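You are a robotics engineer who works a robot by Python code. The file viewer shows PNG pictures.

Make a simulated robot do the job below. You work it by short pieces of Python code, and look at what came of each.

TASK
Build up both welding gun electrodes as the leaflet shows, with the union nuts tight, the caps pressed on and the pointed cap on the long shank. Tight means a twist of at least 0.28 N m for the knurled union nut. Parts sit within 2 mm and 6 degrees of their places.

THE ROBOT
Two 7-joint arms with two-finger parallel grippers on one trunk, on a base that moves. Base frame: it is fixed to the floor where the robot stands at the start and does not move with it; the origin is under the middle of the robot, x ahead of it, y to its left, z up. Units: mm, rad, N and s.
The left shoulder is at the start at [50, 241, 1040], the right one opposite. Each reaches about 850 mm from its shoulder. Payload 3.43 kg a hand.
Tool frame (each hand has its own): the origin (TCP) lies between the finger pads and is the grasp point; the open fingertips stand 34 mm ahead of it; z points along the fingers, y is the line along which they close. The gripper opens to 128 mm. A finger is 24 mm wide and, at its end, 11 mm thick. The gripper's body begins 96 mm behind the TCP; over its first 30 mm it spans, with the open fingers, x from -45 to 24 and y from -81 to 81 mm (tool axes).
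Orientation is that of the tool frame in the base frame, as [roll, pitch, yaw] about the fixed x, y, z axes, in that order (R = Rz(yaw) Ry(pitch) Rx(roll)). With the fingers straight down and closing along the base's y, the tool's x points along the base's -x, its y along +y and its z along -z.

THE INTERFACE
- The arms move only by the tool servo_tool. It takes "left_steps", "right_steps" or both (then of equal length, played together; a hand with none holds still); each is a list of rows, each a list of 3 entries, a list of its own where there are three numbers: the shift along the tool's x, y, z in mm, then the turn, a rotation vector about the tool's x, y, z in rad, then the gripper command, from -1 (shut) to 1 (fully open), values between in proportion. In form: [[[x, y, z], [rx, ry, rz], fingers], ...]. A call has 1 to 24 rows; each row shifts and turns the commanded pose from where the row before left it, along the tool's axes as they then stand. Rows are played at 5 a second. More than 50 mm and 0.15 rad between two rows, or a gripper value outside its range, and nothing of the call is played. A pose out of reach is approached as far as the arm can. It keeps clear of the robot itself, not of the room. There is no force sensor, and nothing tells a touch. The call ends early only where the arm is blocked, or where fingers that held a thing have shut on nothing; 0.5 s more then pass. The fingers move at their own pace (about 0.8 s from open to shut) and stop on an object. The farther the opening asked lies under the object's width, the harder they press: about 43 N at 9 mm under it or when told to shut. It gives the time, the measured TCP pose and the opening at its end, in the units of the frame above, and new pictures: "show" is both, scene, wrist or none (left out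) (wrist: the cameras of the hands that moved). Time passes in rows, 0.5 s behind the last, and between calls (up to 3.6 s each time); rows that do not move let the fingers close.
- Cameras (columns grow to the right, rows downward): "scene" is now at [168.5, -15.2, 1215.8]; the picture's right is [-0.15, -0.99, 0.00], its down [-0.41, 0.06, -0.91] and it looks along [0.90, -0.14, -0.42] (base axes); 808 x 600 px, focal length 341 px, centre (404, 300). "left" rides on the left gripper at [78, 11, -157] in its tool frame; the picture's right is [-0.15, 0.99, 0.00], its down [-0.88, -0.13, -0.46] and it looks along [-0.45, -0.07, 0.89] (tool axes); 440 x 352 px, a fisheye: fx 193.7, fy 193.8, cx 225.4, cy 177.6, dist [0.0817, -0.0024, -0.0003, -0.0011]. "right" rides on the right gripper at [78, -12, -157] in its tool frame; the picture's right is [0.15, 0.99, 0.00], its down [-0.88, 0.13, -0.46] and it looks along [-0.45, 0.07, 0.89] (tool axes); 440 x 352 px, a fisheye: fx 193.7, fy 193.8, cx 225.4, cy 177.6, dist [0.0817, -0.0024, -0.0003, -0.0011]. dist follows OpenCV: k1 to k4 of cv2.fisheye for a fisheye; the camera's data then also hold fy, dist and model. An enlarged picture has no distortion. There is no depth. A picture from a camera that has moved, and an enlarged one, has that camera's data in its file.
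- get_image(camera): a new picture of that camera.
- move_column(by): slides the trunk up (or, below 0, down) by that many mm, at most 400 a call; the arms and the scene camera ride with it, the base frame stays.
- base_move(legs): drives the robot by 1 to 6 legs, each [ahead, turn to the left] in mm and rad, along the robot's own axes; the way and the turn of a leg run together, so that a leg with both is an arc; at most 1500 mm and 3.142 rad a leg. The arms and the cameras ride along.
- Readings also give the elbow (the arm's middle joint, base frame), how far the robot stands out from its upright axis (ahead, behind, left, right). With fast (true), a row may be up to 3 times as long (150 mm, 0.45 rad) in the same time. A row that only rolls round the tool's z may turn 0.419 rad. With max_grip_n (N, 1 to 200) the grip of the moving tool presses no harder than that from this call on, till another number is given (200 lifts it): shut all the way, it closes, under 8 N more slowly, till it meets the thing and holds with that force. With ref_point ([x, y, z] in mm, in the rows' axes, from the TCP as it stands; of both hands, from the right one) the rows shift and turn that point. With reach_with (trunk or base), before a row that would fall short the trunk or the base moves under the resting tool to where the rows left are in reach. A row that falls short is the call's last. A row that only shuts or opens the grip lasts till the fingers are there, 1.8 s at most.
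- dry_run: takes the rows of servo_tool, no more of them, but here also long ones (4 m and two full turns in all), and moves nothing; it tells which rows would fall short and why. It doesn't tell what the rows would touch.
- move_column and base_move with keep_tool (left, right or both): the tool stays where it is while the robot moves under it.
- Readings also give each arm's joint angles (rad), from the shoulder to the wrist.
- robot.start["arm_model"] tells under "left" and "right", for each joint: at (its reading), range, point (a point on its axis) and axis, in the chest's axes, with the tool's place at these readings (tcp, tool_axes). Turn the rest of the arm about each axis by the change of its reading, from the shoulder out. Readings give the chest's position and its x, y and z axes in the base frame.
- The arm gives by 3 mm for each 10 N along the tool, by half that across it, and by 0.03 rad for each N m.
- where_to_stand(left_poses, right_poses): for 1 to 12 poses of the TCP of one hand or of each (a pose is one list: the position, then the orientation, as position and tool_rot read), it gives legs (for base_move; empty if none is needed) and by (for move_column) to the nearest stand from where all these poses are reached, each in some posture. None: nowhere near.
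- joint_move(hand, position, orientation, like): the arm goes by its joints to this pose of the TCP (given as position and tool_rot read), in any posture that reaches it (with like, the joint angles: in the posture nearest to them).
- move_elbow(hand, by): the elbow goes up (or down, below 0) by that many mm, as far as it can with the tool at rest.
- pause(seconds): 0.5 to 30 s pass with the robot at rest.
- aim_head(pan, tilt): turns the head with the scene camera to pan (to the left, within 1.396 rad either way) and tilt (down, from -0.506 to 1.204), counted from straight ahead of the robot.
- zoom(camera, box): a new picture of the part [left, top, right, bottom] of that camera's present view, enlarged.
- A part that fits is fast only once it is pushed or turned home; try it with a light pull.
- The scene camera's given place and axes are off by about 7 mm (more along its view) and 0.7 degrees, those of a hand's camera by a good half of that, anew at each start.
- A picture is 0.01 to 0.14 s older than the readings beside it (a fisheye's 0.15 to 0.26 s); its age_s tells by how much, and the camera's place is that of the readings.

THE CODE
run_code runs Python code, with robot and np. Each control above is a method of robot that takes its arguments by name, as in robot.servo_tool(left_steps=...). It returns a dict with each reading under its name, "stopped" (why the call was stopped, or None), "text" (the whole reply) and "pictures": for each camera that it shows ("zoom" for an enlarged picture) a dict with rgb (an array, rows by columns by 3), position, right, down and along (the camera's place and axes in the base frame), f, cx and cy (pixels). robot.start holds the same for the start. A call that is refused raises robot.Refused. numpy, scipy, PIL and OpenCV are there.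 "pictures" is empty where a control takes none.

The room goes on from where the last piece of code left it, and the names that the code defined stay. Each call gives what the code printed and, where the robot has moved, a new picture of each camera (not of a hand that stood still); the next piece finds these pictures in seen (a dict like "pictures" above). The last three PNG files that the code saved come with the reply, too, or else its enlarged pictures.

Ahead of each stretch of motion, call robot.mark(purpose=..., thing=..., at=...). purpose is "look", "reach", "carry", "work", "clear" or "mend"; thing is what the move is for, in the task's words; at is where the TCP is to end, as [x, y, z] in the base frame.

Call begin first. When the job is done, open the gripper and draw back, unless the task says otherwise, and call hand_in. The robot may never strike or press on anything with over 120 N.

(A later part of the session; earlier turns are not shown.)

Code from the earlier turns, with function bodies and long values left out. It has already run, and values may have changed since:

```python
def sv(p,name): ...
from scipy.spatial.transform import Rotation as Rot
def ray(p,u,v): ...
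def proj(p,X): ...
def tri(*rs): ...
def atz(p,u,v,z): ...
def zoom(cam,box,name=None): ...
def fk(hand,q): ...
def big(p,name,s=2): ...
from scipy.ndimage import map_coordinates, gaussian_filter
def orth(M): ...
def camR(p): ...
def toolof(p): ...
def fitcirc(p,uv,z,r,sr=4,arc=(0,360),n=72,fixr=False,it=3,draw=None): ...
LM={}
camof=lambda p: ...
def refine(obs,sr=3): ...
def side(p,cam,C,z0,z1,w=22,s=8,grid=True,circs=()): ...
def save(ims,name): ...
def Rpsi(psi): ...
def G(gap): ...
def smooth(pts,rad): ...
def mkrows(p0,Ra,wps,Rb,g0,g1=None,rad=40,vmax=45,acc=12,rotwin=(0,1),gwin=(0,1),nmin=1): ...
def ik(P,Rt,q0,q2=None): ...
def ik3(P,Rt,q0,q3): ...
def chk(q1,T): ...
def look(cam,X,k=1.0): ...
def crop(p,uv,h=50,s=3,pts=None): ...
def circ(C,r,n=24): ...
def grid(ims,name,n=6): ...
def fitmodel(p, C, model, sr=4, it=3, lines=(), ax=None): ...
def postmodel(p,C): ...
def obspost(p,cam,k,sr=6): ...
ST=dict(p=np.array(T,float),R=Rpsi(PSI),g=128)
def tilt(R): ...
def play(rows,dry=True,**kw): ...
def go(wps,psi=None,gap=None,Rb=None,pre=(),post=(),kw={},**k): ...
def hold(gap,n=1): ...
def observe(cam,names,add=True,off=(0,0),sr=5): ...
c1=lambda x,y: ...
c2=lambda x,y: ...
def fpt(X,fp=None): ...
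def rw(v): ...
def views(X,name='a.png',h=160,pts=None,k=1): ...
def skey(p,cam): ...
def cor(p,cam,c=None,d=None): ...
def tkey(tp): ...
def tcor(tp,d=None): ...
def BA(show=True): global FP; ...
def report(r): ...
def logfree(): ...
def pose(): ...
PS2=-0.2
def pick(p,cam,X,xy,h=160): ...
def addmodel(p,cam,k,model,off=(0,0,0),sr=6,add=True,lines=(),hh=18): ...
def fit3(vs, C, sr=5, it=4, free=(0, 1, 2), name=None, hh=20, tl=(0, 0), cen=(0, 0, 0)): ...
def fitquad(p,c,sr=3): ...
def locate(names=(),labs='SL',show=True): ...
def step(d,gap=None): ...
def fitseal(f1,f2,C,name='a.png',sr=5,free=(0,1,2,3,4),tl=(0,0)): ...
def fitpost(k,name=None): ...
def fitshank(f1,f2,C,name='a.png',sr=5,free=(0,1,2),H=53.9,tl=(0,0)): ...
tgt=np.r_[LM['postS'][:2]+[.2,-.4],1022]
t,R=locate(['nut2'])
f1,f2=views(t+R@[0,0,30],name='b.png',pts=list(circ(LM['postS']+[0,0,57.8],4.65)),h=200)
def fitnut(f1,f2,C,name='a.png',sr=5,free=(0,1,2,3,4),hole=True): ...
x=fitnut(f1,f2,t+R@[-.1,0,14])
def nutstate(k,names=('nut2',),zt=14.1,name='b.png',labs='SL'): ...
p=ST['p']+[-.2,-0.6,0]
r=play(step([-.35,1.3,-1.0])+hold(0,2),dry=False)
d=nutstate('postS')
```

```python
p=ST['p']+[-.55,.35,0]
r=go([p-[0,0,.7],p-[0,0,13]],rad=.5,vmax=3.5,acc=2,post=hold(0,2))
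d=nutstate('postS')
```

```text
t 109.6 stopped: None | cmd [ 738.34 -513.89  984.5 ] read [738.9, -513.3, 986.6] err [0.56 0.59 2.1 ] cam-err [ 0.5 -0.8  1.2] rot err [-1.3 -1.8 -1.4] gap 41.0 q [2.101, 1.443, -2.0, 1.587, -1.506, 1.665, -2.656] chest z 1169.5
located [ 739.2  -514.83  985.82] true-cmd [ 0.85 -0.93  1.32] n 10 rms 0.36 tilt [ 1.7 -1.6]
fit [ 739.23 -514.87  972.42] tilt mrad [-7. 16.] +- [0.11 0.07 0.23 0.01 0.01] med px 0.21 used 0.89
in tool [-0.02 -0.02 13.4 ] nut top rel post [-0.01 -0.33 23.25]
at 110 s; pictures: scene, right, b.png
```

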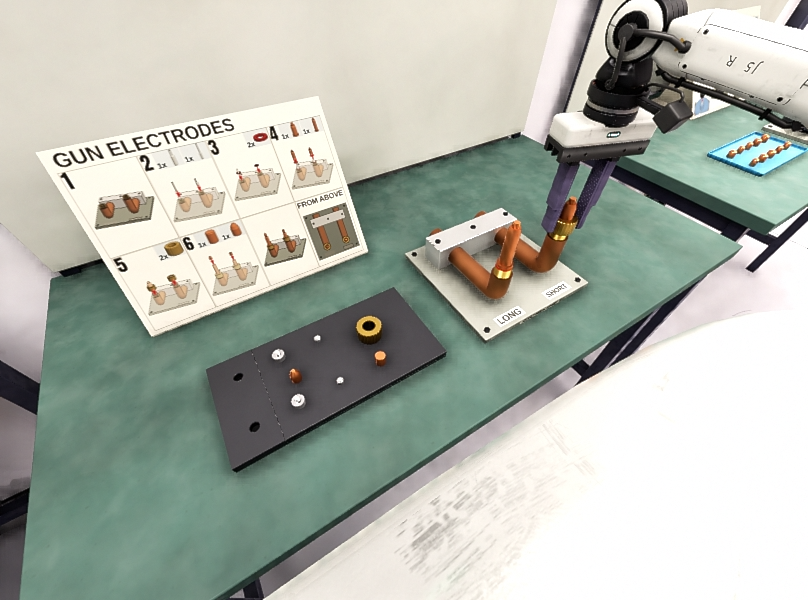

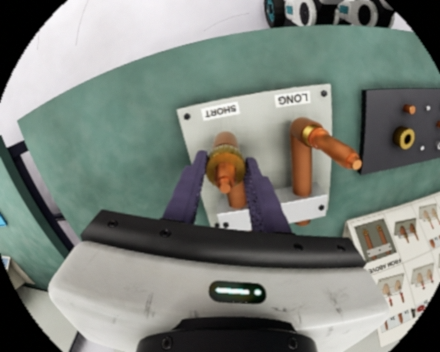

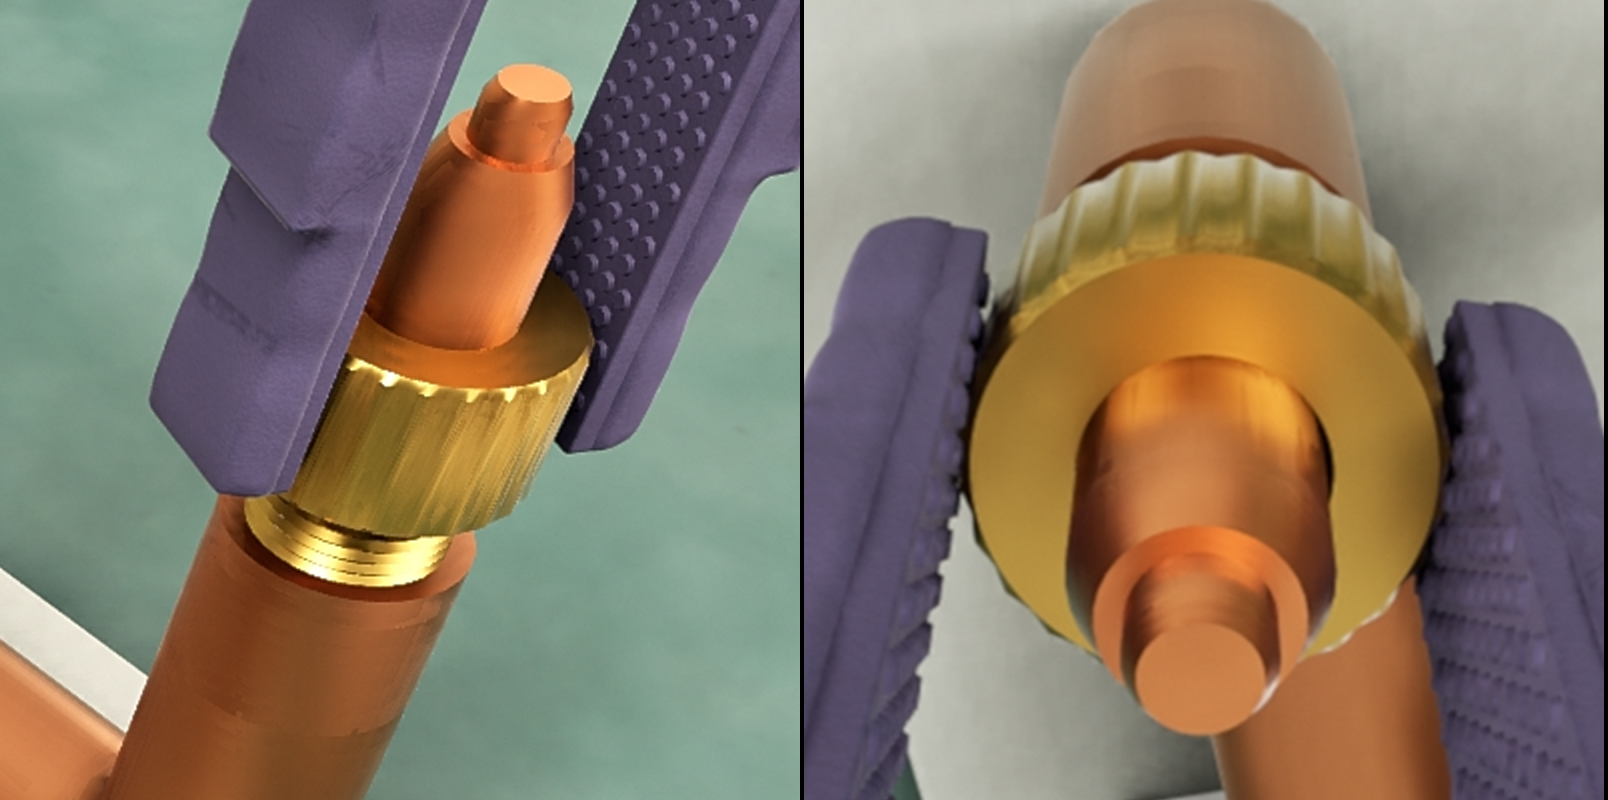

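```python
r=play(step([0,0,-2])+step([0,0,-2])+hold(0,2),dry=False)
d=nutstate('postS')
print(r['text'])
print(robot.dry_run(right_steps=[[[0,0,0],[0,0,0.4],-1]]*14)['text'])
```

```text
t 110.5 stopped: None | cmd [ 738.34 -513.89  980.5 ] read [738.9, -513.2, 986.6] err [0.56 0.69 6.1 ] cam-err [ 0.5 -0.8  5.3] rot err [-1.4 -3.3 -1.6] gap 41.0 q [2.098, 1.442, -1.998, 1.585, -1.506, 1.663, -2.658] chest z 1170.4
located [ 739.15 -514.82  985.82] true-cmd [ 0.81 -0.92  5.32] n 10 rms 0.38 tilt [ 3.3 -1.7]
fit [ 739.18 -514.88  972.5 ] tilt mrad [-5. 24.] +- [0.11 0.07 0.25 0.01 0.01] med px 0.2 used 0.9
in tool [ 0.01 -0.05 13.31] nut top rel post [-0.07 -0.34 23.33]
time_s: 110.5
left_position: [560.8, 342.6, 1268.8]
left_tool_rot: [-3.141, 0.002, -2.989]
left_finger_gap: 127.7
left_joint angles: [2.857, 0.888, -2.239, 1.541, -0.855, 2.012, -2.59]
left_elbow: [310.3, 432.3, 1364.1]
right_position: [738.9, -513.2, 986.6]
right_tool_rot: [-3.141, 0.002, 2.94]
right_finger_gap: 41.0
right_joint angles: [2.098, 1.442, -1.998, 1.585, -1.506, 1.663, -2.658]
right_elbow: [449.4, -576.5, 1192.9]
right joints allow a turn about the tool's z of: [5.585, -0.349]
trunk travel left (down, up): [-341.0, 60.0]
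robot x, y, heading: [263.7, -58.0, 0.154]
stands out: [450.0, 280.0, 545.0, 597.0]
chest position: [261.4, -52.8, 1170.4]
chest axes: [[0.9886, 0.1507, 0.0006], [-0.1507, 0.9886, -0.0009], [-0.0008, 0.0008, 1.0]]
head pan, tilt: [-0.552, 0.85]
every row is in reach
at 111 s; pictures: scene, b.png
```

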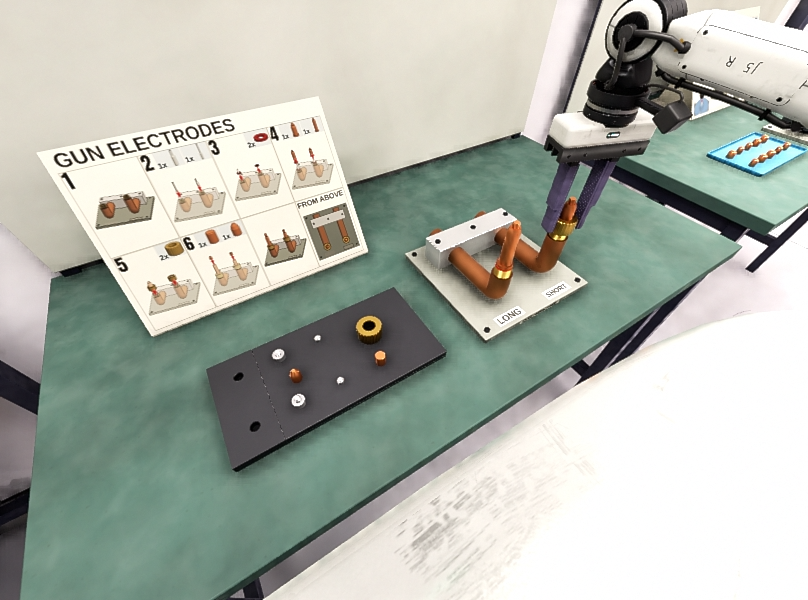

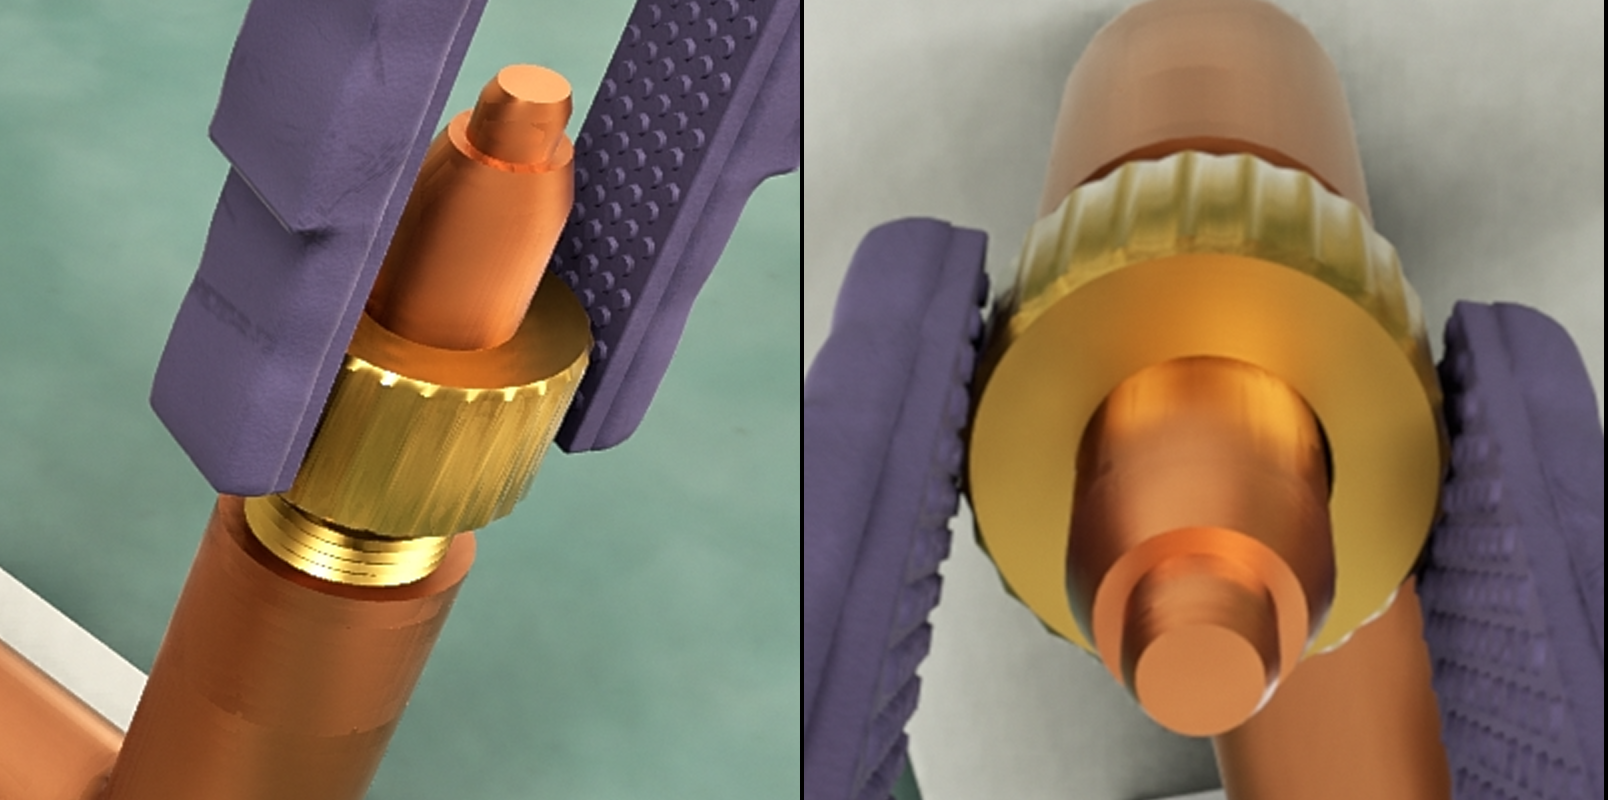

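```python
robot.mark(purpose='work',thing='union nut',at=(LM['postS']+[0,0,29]).tolist())
def roll(a,gap,mx=0.4):
    n=int(np.ceil(abs(a)/mx-1e-9)); return [[[0,0,0],[0,0,a/n],G(gap)]]*n
r=play(step([0,.35,.7])+roll(2.8,0)+hold(0,1),dry=False)
def sidenut(k,name='a.png',zs=()):
    p=look('scene',LM[k]+[0,0,20]); p2=look('right',LM[k]+[0,0,15]); q=cor(p2,'right')
    save([side(p,'scene',LM[k],LM[k][2]-32,LM[k][2]+62,w=36,s=8,circs=[(LM[k]+[0,0,z],20) for z in zs]),crop(p2,proj(q,LM[k]+[0,0,15]),188,2)],name); return p,p2
_=sidenut('postS',zs=[23])
```

```text
t 112.6 stopped: None | cmd [ 738.34 -513.54  981.2 ] read [738.8, -514.2, 985.0] err [ 0.46 -0.66  3.8 ] cam-err [-0.8 -1.7  4.6] rot err [-1.6  2.6  1.9] gap 41.0 q [2.18, 1.435, -2.096, 1.585, -1.494, 1.651, 0.14] chest z 1170.2
at 113 s; pictures: scene, right, a.png
```

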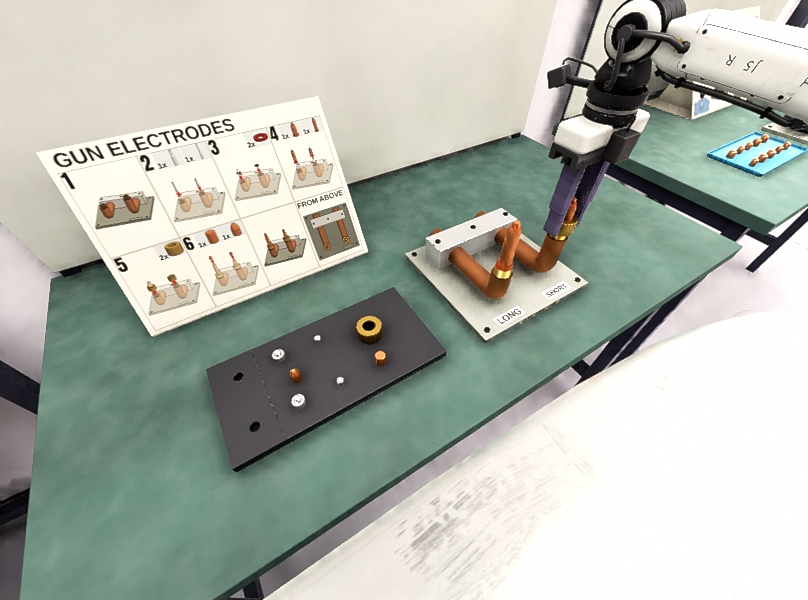

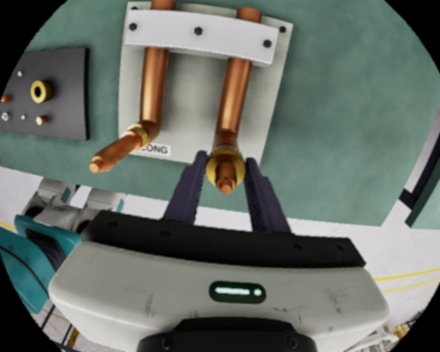

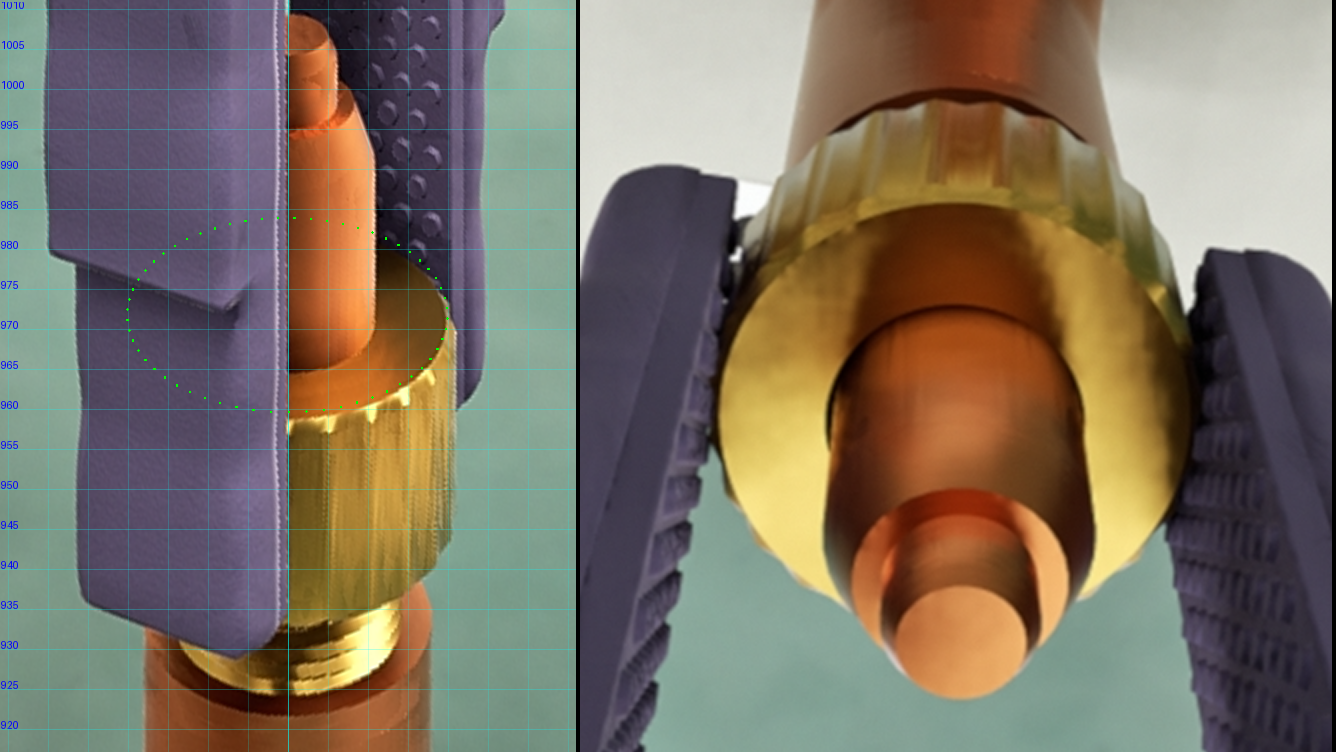

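```python
def nuth(k,z0,arc=(195,260),p=None,name=None):
    p=p or look('scene',LM[k]+[0,0,20])
    return fit3([(p,'scene',[(0,19.93,*arc)],[])],LM[k]+[0,0,z0],free=(2,),sr=4,name=name,hh=28)[2]-LM[k][2]
print(nuth('postS',22.2))
r=play(roll(2.72,0)+hold(0,1),dry=False)
_=sidenut('postS',zs=[22.2]); print(nuth('postS',21.4,arc=(225,280)))
```

```text
fit [ 739.24 -514.54  971.49] tilt mrad [0. 0.] +- [0.23] med px 0.39 used 1.0
22.316987837173315
t 114.4 stopped: None | cmd [ 738.34 -513.54  981.2 ] read [739.1, -513.4, 985.9] err [0.76 0.14 4.7 ] cam-err [ 0.7 -0.4  3. ] rot err [2.4 0.3 7.4] gap 41.0 q [2.175, 1.436, -2.094, 1.583, -1.491, 1.648, 2.852] chest z 1170.8
fit [ 739.24 -514.54  970.29] tilt mrad [0. 0.] +- [0.4] med px 0.41 used 0.92
21.120318856351673
at 114 s; pictures: scene, right, a.png
```

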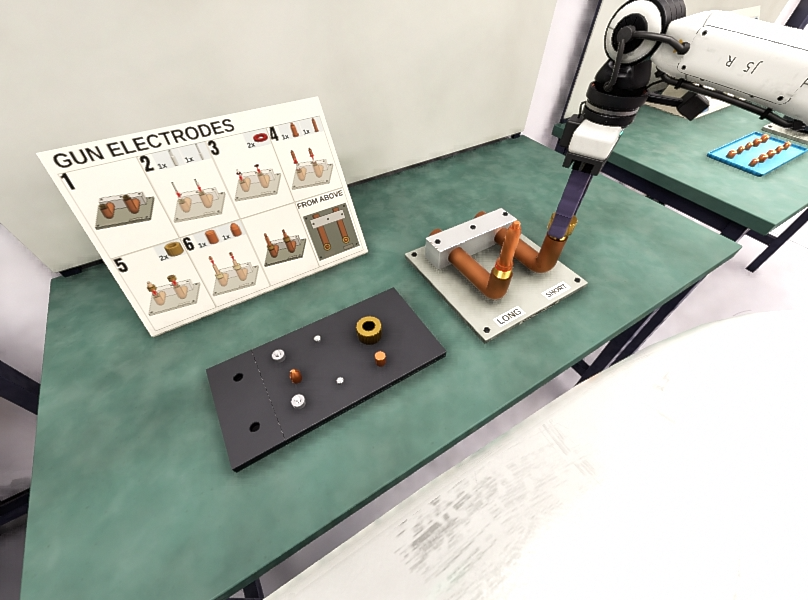

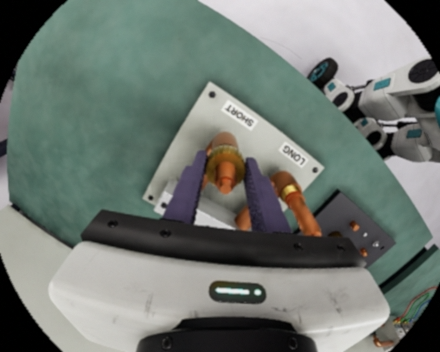

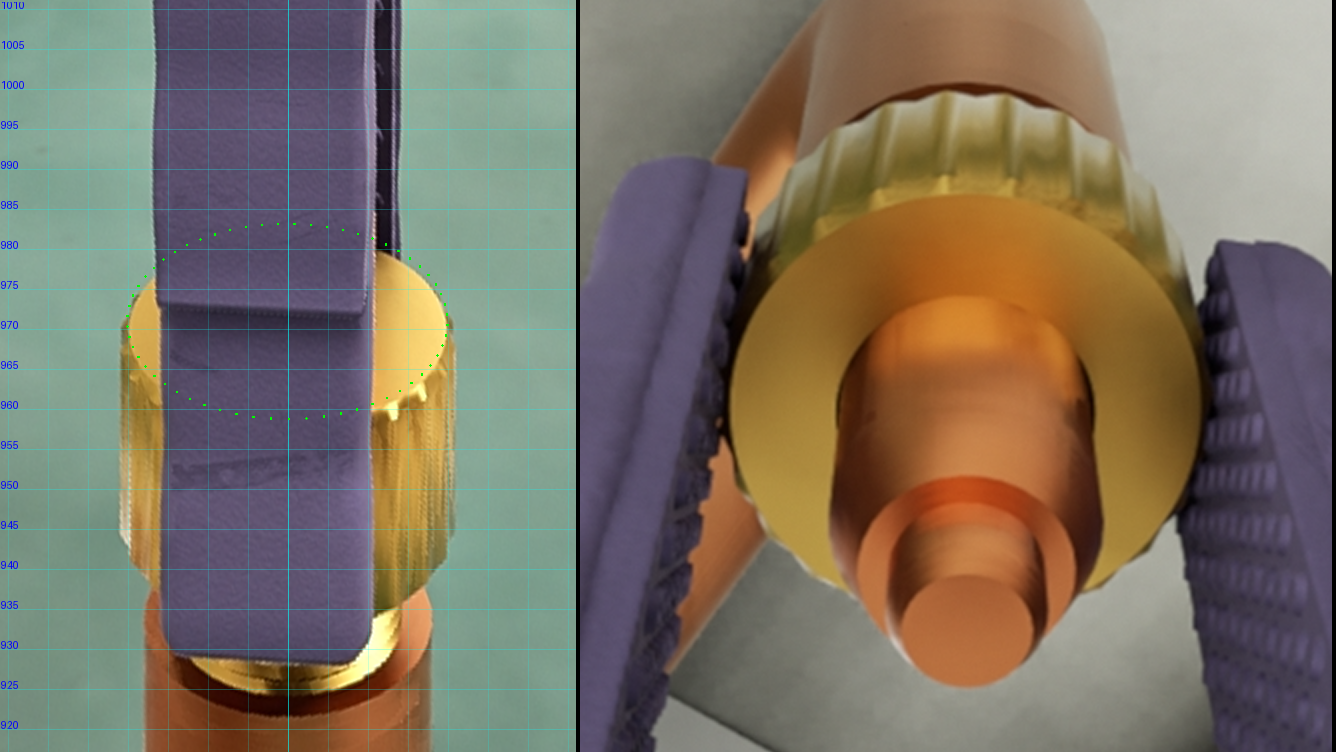

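```python
def knurl(p2=None):
    t,R=pose(); X=t+R@[0,0,20]; p2=look('right',X); return crop(p2,proj(cor(p2,'right'),X),150,1.6)
def regrip(k,h,back,N=30):
    z=LM[k][2]+h+14
    return play(step([0,0,z-ST['p'][2]])+hold(52,1)+roll(-back,52,.415)+hold(52,1)+hold(0,1),dry=False,max_grip_n=N)
def stroke(a,mx=.41):
    return play([[[0,0,min(1.8,a*.32)],[0,0,.12],-1]]+roll(a-.12,0,mx)+hold(0,1),dry=False)
r=regrip('postS',21.1,5.75); k0=knurl()
r=stroke(5.75); k1=knurl(); save([k0,k1],'b.png')
_=sidenut('postS',zs=[19.3]); h=nuth('postS',19.5,arc=(225,280)); print(h)
```

```text
t 119.6 stopped: None | cmd [ 738.34 -513.54  984.27] read [739.8, -514.2, 985.0] err [ 1.46 -0.66  0.73] cam-err [ 1.4 -0.3  0.7] rot err [-3.4  1.4  1.3] gap 40.8 q [2.124, 1.436, -2.033, 1.583, -1.501, 1.662, -2.889] chest z 1170.4
t 123.1 stopped: None | cmd [ 738.34 -513.54  982.47] read [739.5, -513.8, 983.2] err [ 1.16 -0.26  0.73] cam-err [ 0.9 -0.7  1. ] rot err [-1.2 -1.6 -2.4] gap 40.8 q [2.162, 1.44, -2.079, 1.59, -1.497, 1.648, 2.866] chest z 1170.3
fit [ 739.24 -514.54  968.5 ] tilt mrad [0. 0.] +- [0.44] med px 0.7 used 1.0
19.326427702617025
at 123 s; pictures: scene, b.png, a.png
```

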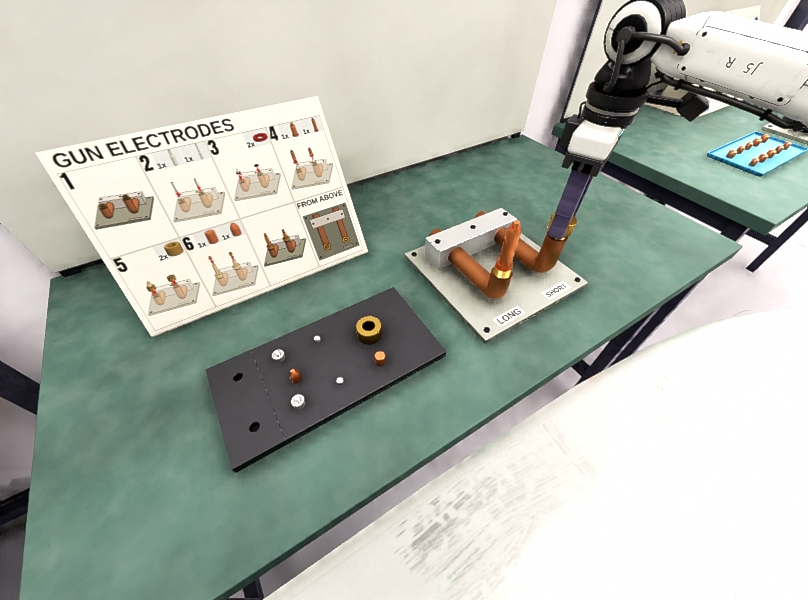

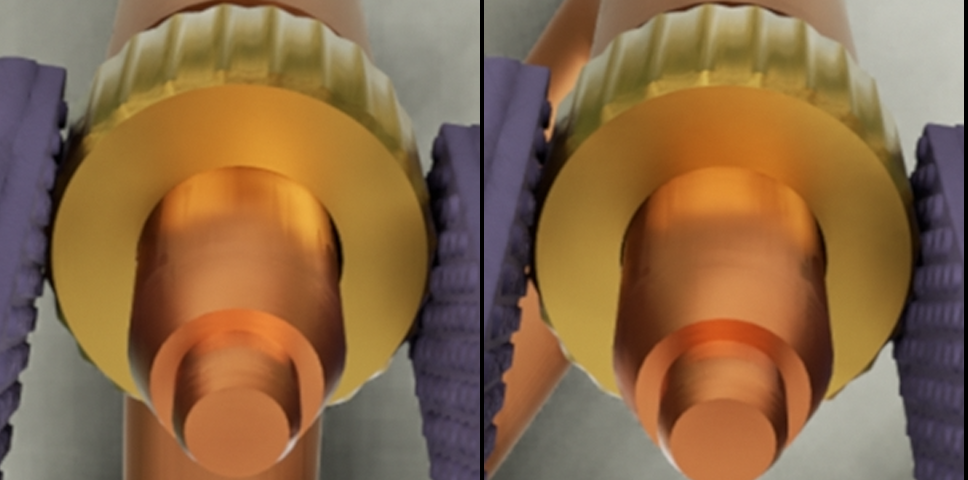

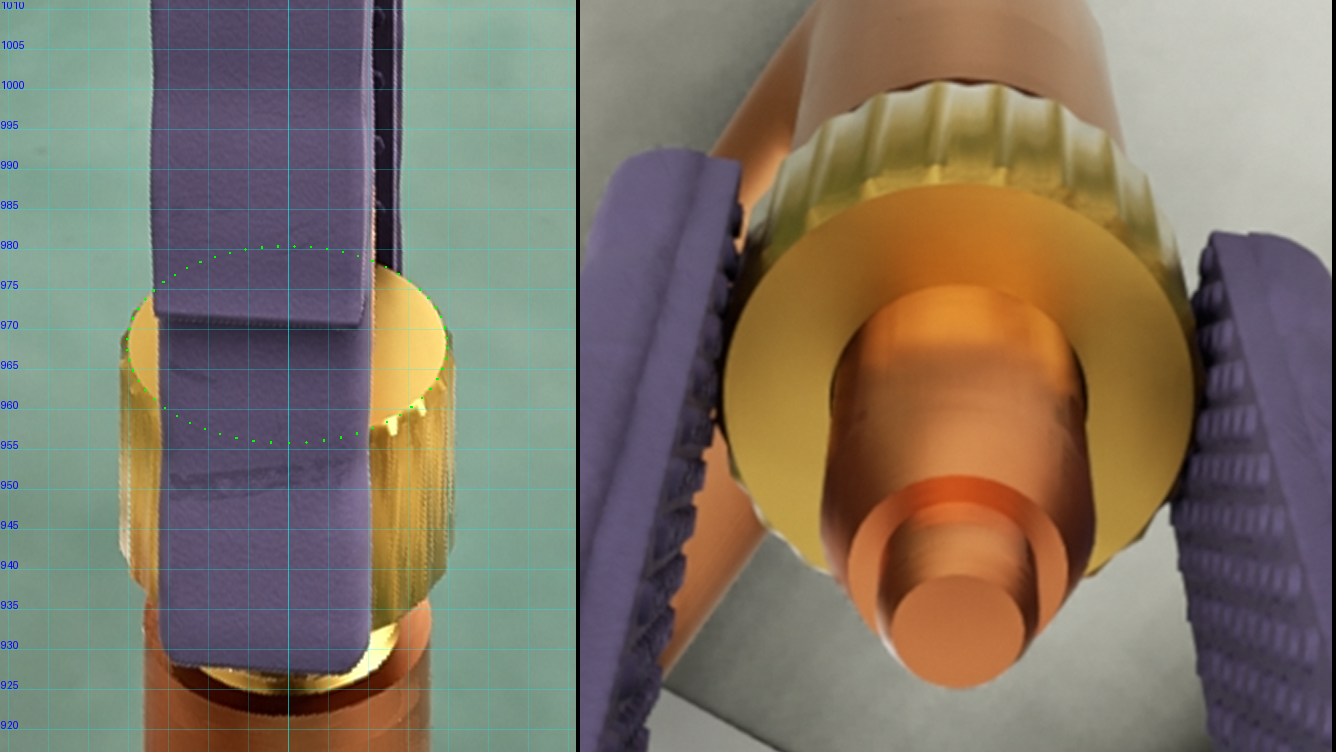

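```python
def kphase():
    t,R=pose(); p=look('right',t+R@[0,0,20]); q=cor(p,'right'); th=np.radians(np.arange(-52.5,37.5,.25)); zz=np.arange(19,35,1.)
    X=np.stack([20.3*np.cos(th)[None]+0*zz[:,None],20.3*np.sin(th)[None]+0*zz[:,None],zz[:,None]+0*th[None]],-1)
    uv=proj(q,t+X.reshape(-1,3)@R.T)-.5; I=map_coordinates(p['rgb'].astype(float).mean(2),[uv[:,1],uv[:,0]],order=1).reshape(len(zz),-1)
    g=np.abs(np.gradient(gaussian_filter(I,(0,1.5)),axis=1)).mean(0); c=((g-g.mean())*np.exp(24j*th)).sum()
    return np.degrees(np.angle(c))/24, crop(p,proj(q,t+R@[0,0,20]),150,1.2)
def lag():
    t,R=pose(); return Rot.from_matrix(R@ST['R'].T).as_rotvec()[2]*1000
def run(a,chunk=1.44,first=True):
    ph0,im=kphase(); ims=[im]; n=int(round(a/chunk)); tight=False
    for i in range(n):
        rows=([[[0,0,min(1.8,a*.32)],[0,0,.0],-1]] if i==0 and first else [])+roll(a/n,0,.41)
        r=play(rows,dry=False); ph,im=kphase(); ims.append(im); dp=(ph-ph0+7.5)%15-7.5; lg=lag()
        print('   turned',round((i+1)*a/n,2),'lag',round(lg,1),'knurl shift',round(dp,1))
        if lg>13 or abs(dp)>2.5: tight=True; break
    grid(ims,'b.png',5); return tight
ST['p']=ST['p']+0
r=regrip('postS',19.3,5.75)
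tight=run(5.75,1.92)
_=sidenut('postS',zs=[17.5]); h=nuth('postS',17.6,arc=(225,280)); print(tight,h)
```

```text
t 128.5 stopped: None | cmd [ 738.34 -513.54  982.47] read [739.2, -513.9, 983.5] err [ 0.86 -0.36  1.03] cam-err [ 1.2 -0.9  2.1] rot err [ 0.7 -1.9 -1.8] gap 40.8 q [2.112, 1.443, -2.023, 1.587, -1.503, 1.655, -2.887] chest z 1171.1
t 130.2 stopped: None | cmd [ 738.34 -513.54  980.67] read [739.5, -513.5, 982.8] err [1.16 0.04 2.13] cam-err [ 0.3 -1.5  2.6] rot err [-3.7 -0.2  3.5] gap 40.8 q [2.077, 1.443, -1.986, 1.588, -1.511, 1.656, -0.974] chest z 1171.2
   turned 1.92 lag 3.5 knurl shift -1.2
t 131.7 stopped: None | cmd [ 738.34 -513.54  980.67] read [738.4, -512.5, 982.1] err [0.06 1.04 1.43] cam-err [ 0.9 -1.1  0.7] rot err [-1.5  0.5  4. ] gap 40.8 q [2.131, 1.44, -2.049, 1.585, -1.501, 1.649, 0.941] chest z 1170.7
   turned 3.83 lag 4.0 knurl shift 0.9
t 133.3 stopped: None | cmd [ 738.34 -513.54  980.67] read [739.4, -513.7, 981.6] err [ 1.06 -0.16  0.93] cam-err [0.3 0.5 0.6] rot err [-4.4  3.6 -1.1] gap 40.8 q [2.15, 1.436, -2.073, 1.585, -1.497, 1.646, 2.864] chest z 1170.5
   turned 5.75 lag -1.1 knurl shift -0.3
fit [ 739.24 -514.54  966.66] tilt mrad [0. 0.] +- [0.44] med px 0.35 used 1.0
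False 17.491456306458872
at 133 s; pictures: scene, b.png, a.png
```

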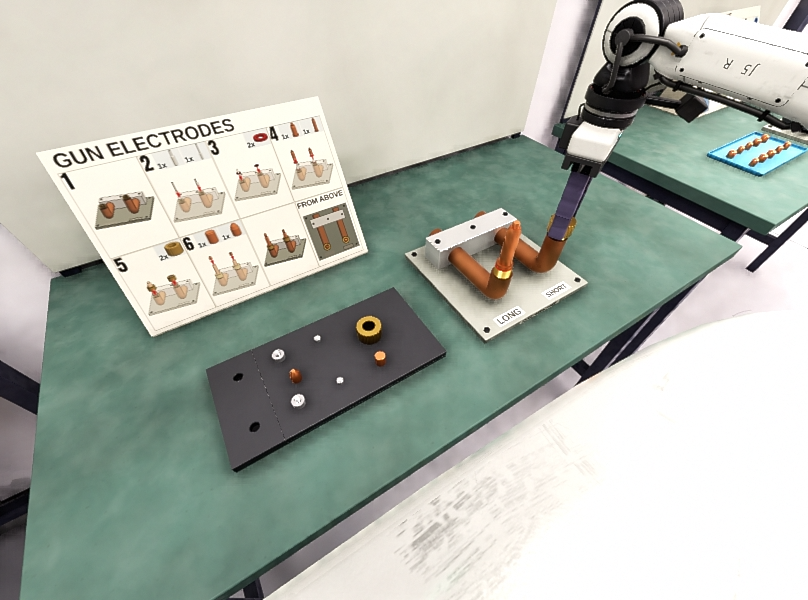

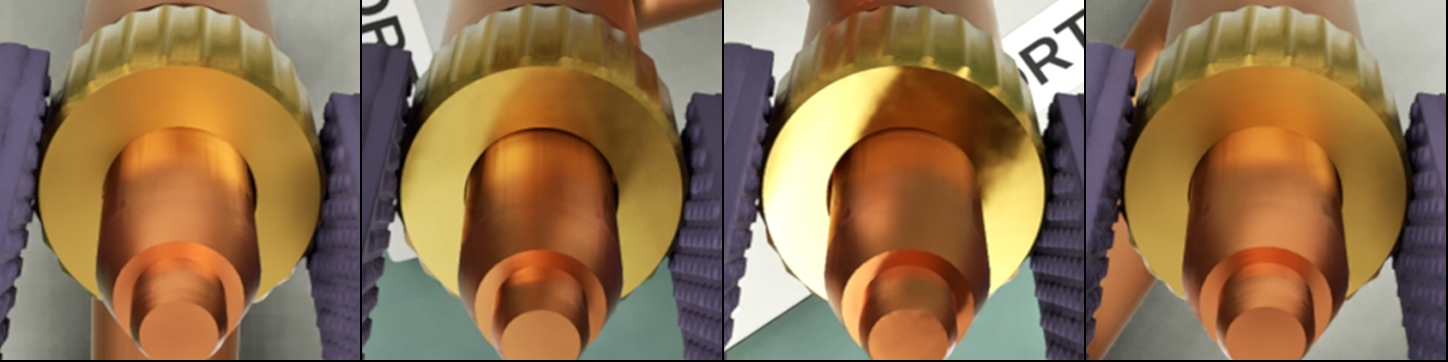

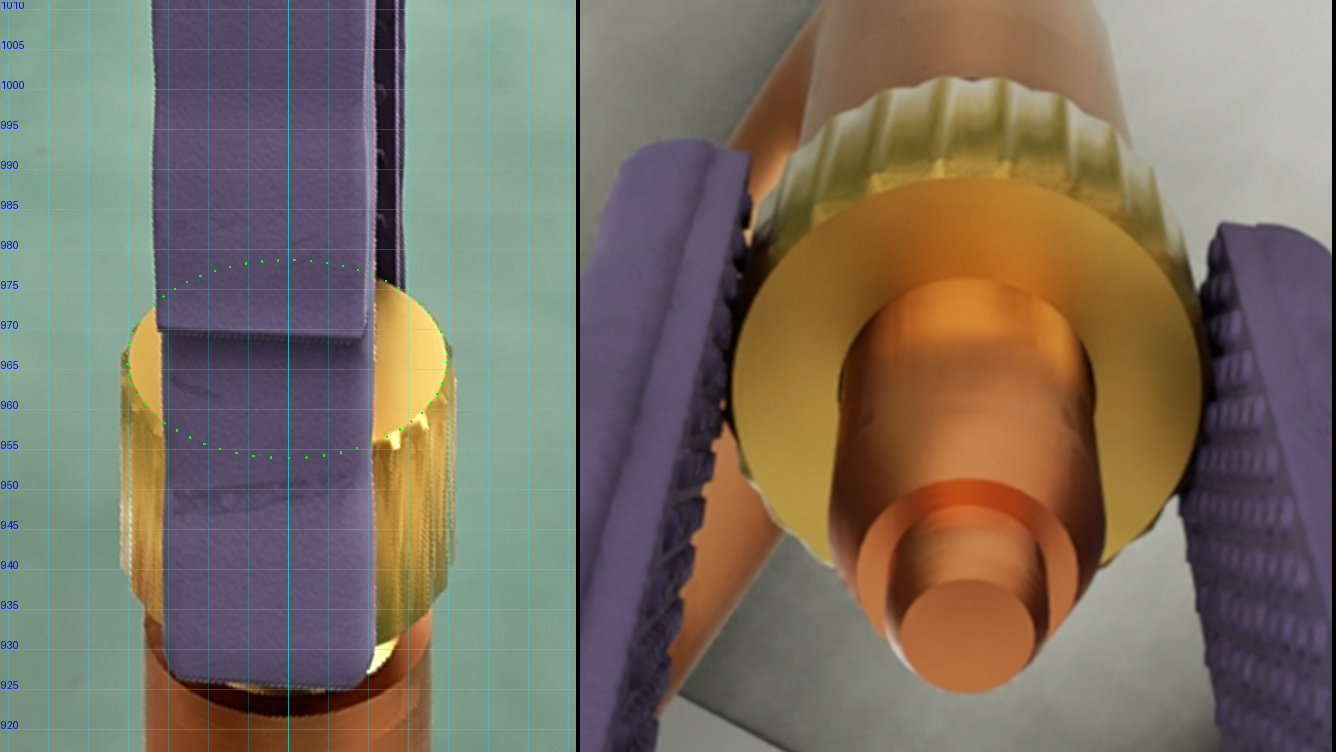

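```python
r=regrip('postS',17.5,5.75)
tight=run(5.75,1.92)
_=sidenut('postS',zs=[15.7]); h=nuth('postS',15.9,arc=(225,280)); print(tight,h)
```

```text
t 138.7 stopped: None | cmd [ 738.34 -513.54  980.67] read [739.5, -513.7, 981.2] err [ 1.16 -0.16  0.53] cam-err [ 0.4 -1.1  0.7] rot err [1.  0.3 0.3] gap 40.8 q [2.119, 1.442, -2.037, 1.587, -1.501, 1.648, -2.89] chest z 1170.4
t 140.4 stopped: None | cmd [ 738.34 -513.54  978.87] read [738.6, -513.6, 979.7] err [ 0.26 -0.06  0.83] cam-err [ 1.5 -1.6  1.3] rot err [-0.9 -2.4 -1.1] gap 40.8 q [2.093, 1.445, -2.005, 1.592, -1.51, 1.651, -0.967] chest z 1170.2
   turned 1.92 lag -1.1 knurl shift -1.0
t 141.9 stopped: None | cmd [ 738.34 -513.54  978.87] read [738.9, -514.1, 978.6] err [ 0.56 -0.56 -0.27] cam-err [-0.3 -1.6  0.4] rot err [-0.2  3.4 -4.3] gap 40.8 q [2.128, 1.44, -2.053, 1.585, -1.499, 1.646, 0.948] chest z 1170.7
   turned 3.83 lag -4.3 knurl shift 1.3
t 143.5 stopped: None | cmd [ 738.34 -513.54  978.87] read [739.2, -515.0, 979.6] err [ 0.86 -1.46  0.73] cam-err [ 0.1 -0.5  0.4] rot err [ 3.   0.2 -4.5] gap 40.8 q [2.164, 1.44, -2.094, 1.587, -1.494, 1.634, 2.862] chest z 1169.0
   turned 5.75 lag -4.5 knurl shift 0.0
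fit [ 739.24 -514.54  964.89] tilt mrad [0. 0.] +- [0.47] med px 0.49 used 1.0
False 15.719365238972387
at 143 s; pictures: scene, b.png, a.png
```

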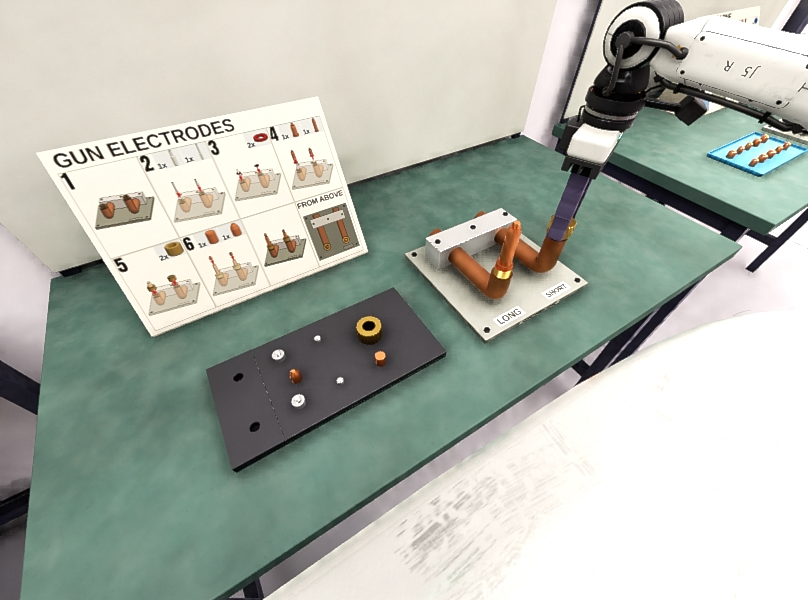

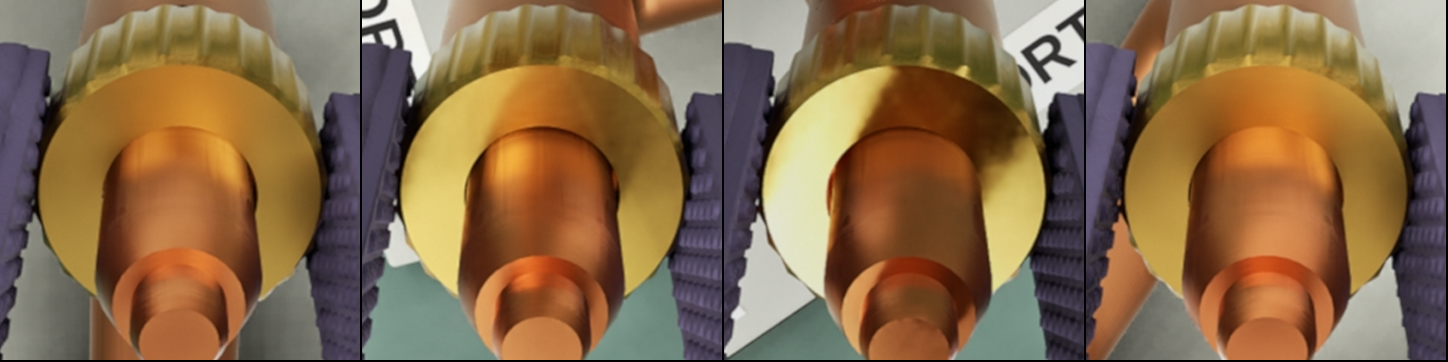

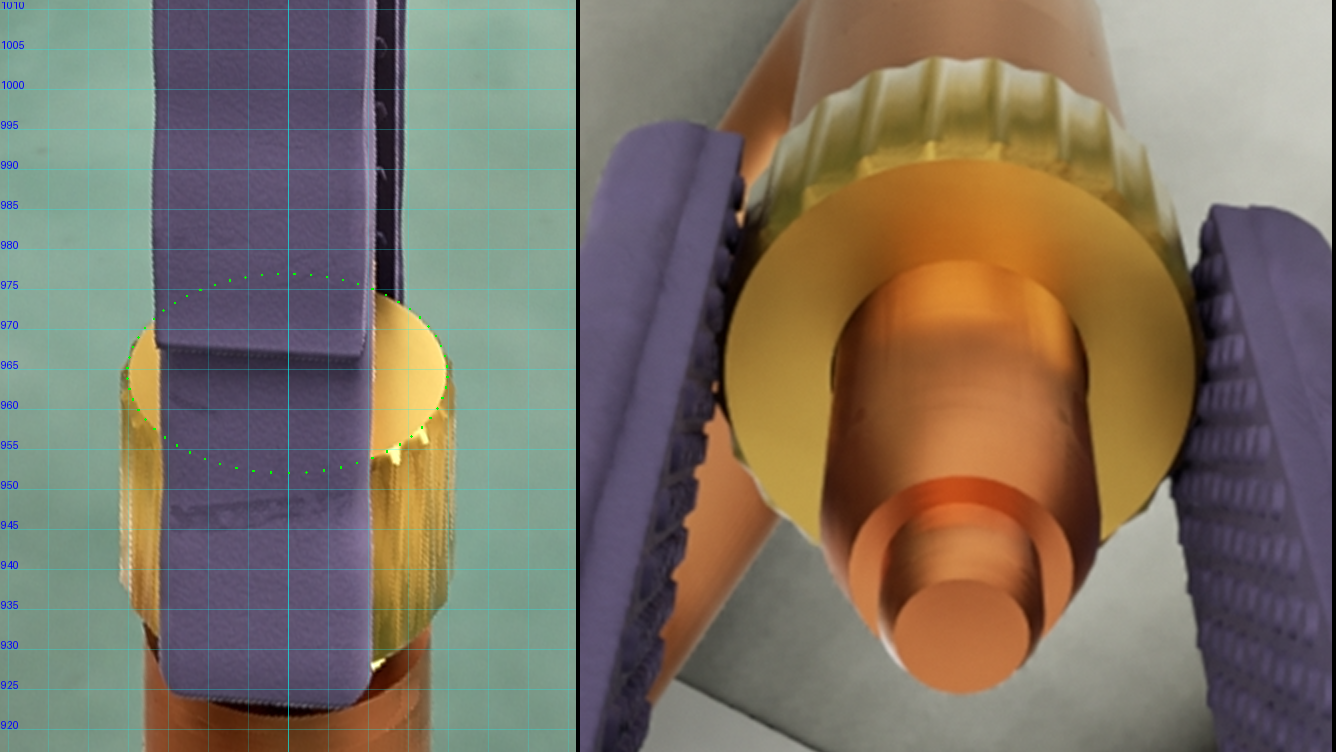

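```python
r=regrip('postS',15.7,5.75)
tight=run(5.74,0.82)
_=sidenut('postS',zs=[14.5]); print(tight)
```

```text
t 149.1 stopped: None | cmd [ 738.34 -513.54  978.87] read [738.9, -513.3, 980.6] err [0.56 0.24 1.73] cam-err [ 2.1 -1.2  0.7] rot err [-2.9  1.3 -0.1] gap 40.8 q [2.098, 1.442, -2.019, 1.588, -1.506, 1.648, -2.889] chest z 1169.2
t 150.1 stopped: None | cmd [ 738.34 -513.54  977.07] read [738.8, -513.3, 980.3] err [0.46 0.24 3.23] cam-err [ 2.7 -2.2  2.8] rot err [-3.  -3.1  3.7] gap 40.8 q [2.119, 1.443, -2.044, 1.592, -1.506, 1.641, -2.068] chest z 1169.2
   turned 0.82 lag 3.7 knurl shift -0.4
t 151.0 stopped: None | cmd [ 738.34 -513.54  977.07] read [738.9, -513.1, 979.6] err [0.56 0.44 2.53] cam-err [ 0.9 -2.3  1.4] rot err [-5.5 -2.3  2.8] gap 41.0 q [2.07, 1.447, -1.988, 1.593, -1.515, 1.648, -1.246] chest z 1169.2
   turned 1.64 lag 2.8 knurl shift -1.5
t 151.8 stopped: None | cmd [ 738.34 -513.54  977.07] read [739.4, -513.0, 977.9] err [1.06 0.54 0.83] cam-err [ 0.8 -2.6  1.3] rot err [-5.7 -1.3  3.4] gap 40.6 q [2.087, 1.443, -2.007, 1.593, -1.511, 1.646, -0.426] chest z 1168.5
   turned 2.46 lag 3.4 knurl shift -2.3
t 153.1 stopped: None | cmd [ 738.34 -513.54  977.07] read [738.5, -513.5, 978.4] err [0.16 0.04 1.33] cam-err [-0.6 -1.8 -0. ] rot err [-0.7  0.4  2.6] gap 39.9 q [2.114, 1.442, -2.04, 1.588, -1.503, 1.639, 0.389] chest z 1168.7
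   turned 3.28 lag 2.6 knurl shift -6.0
True
at 153 s; pictures: scene, right, b.png, a.png
```

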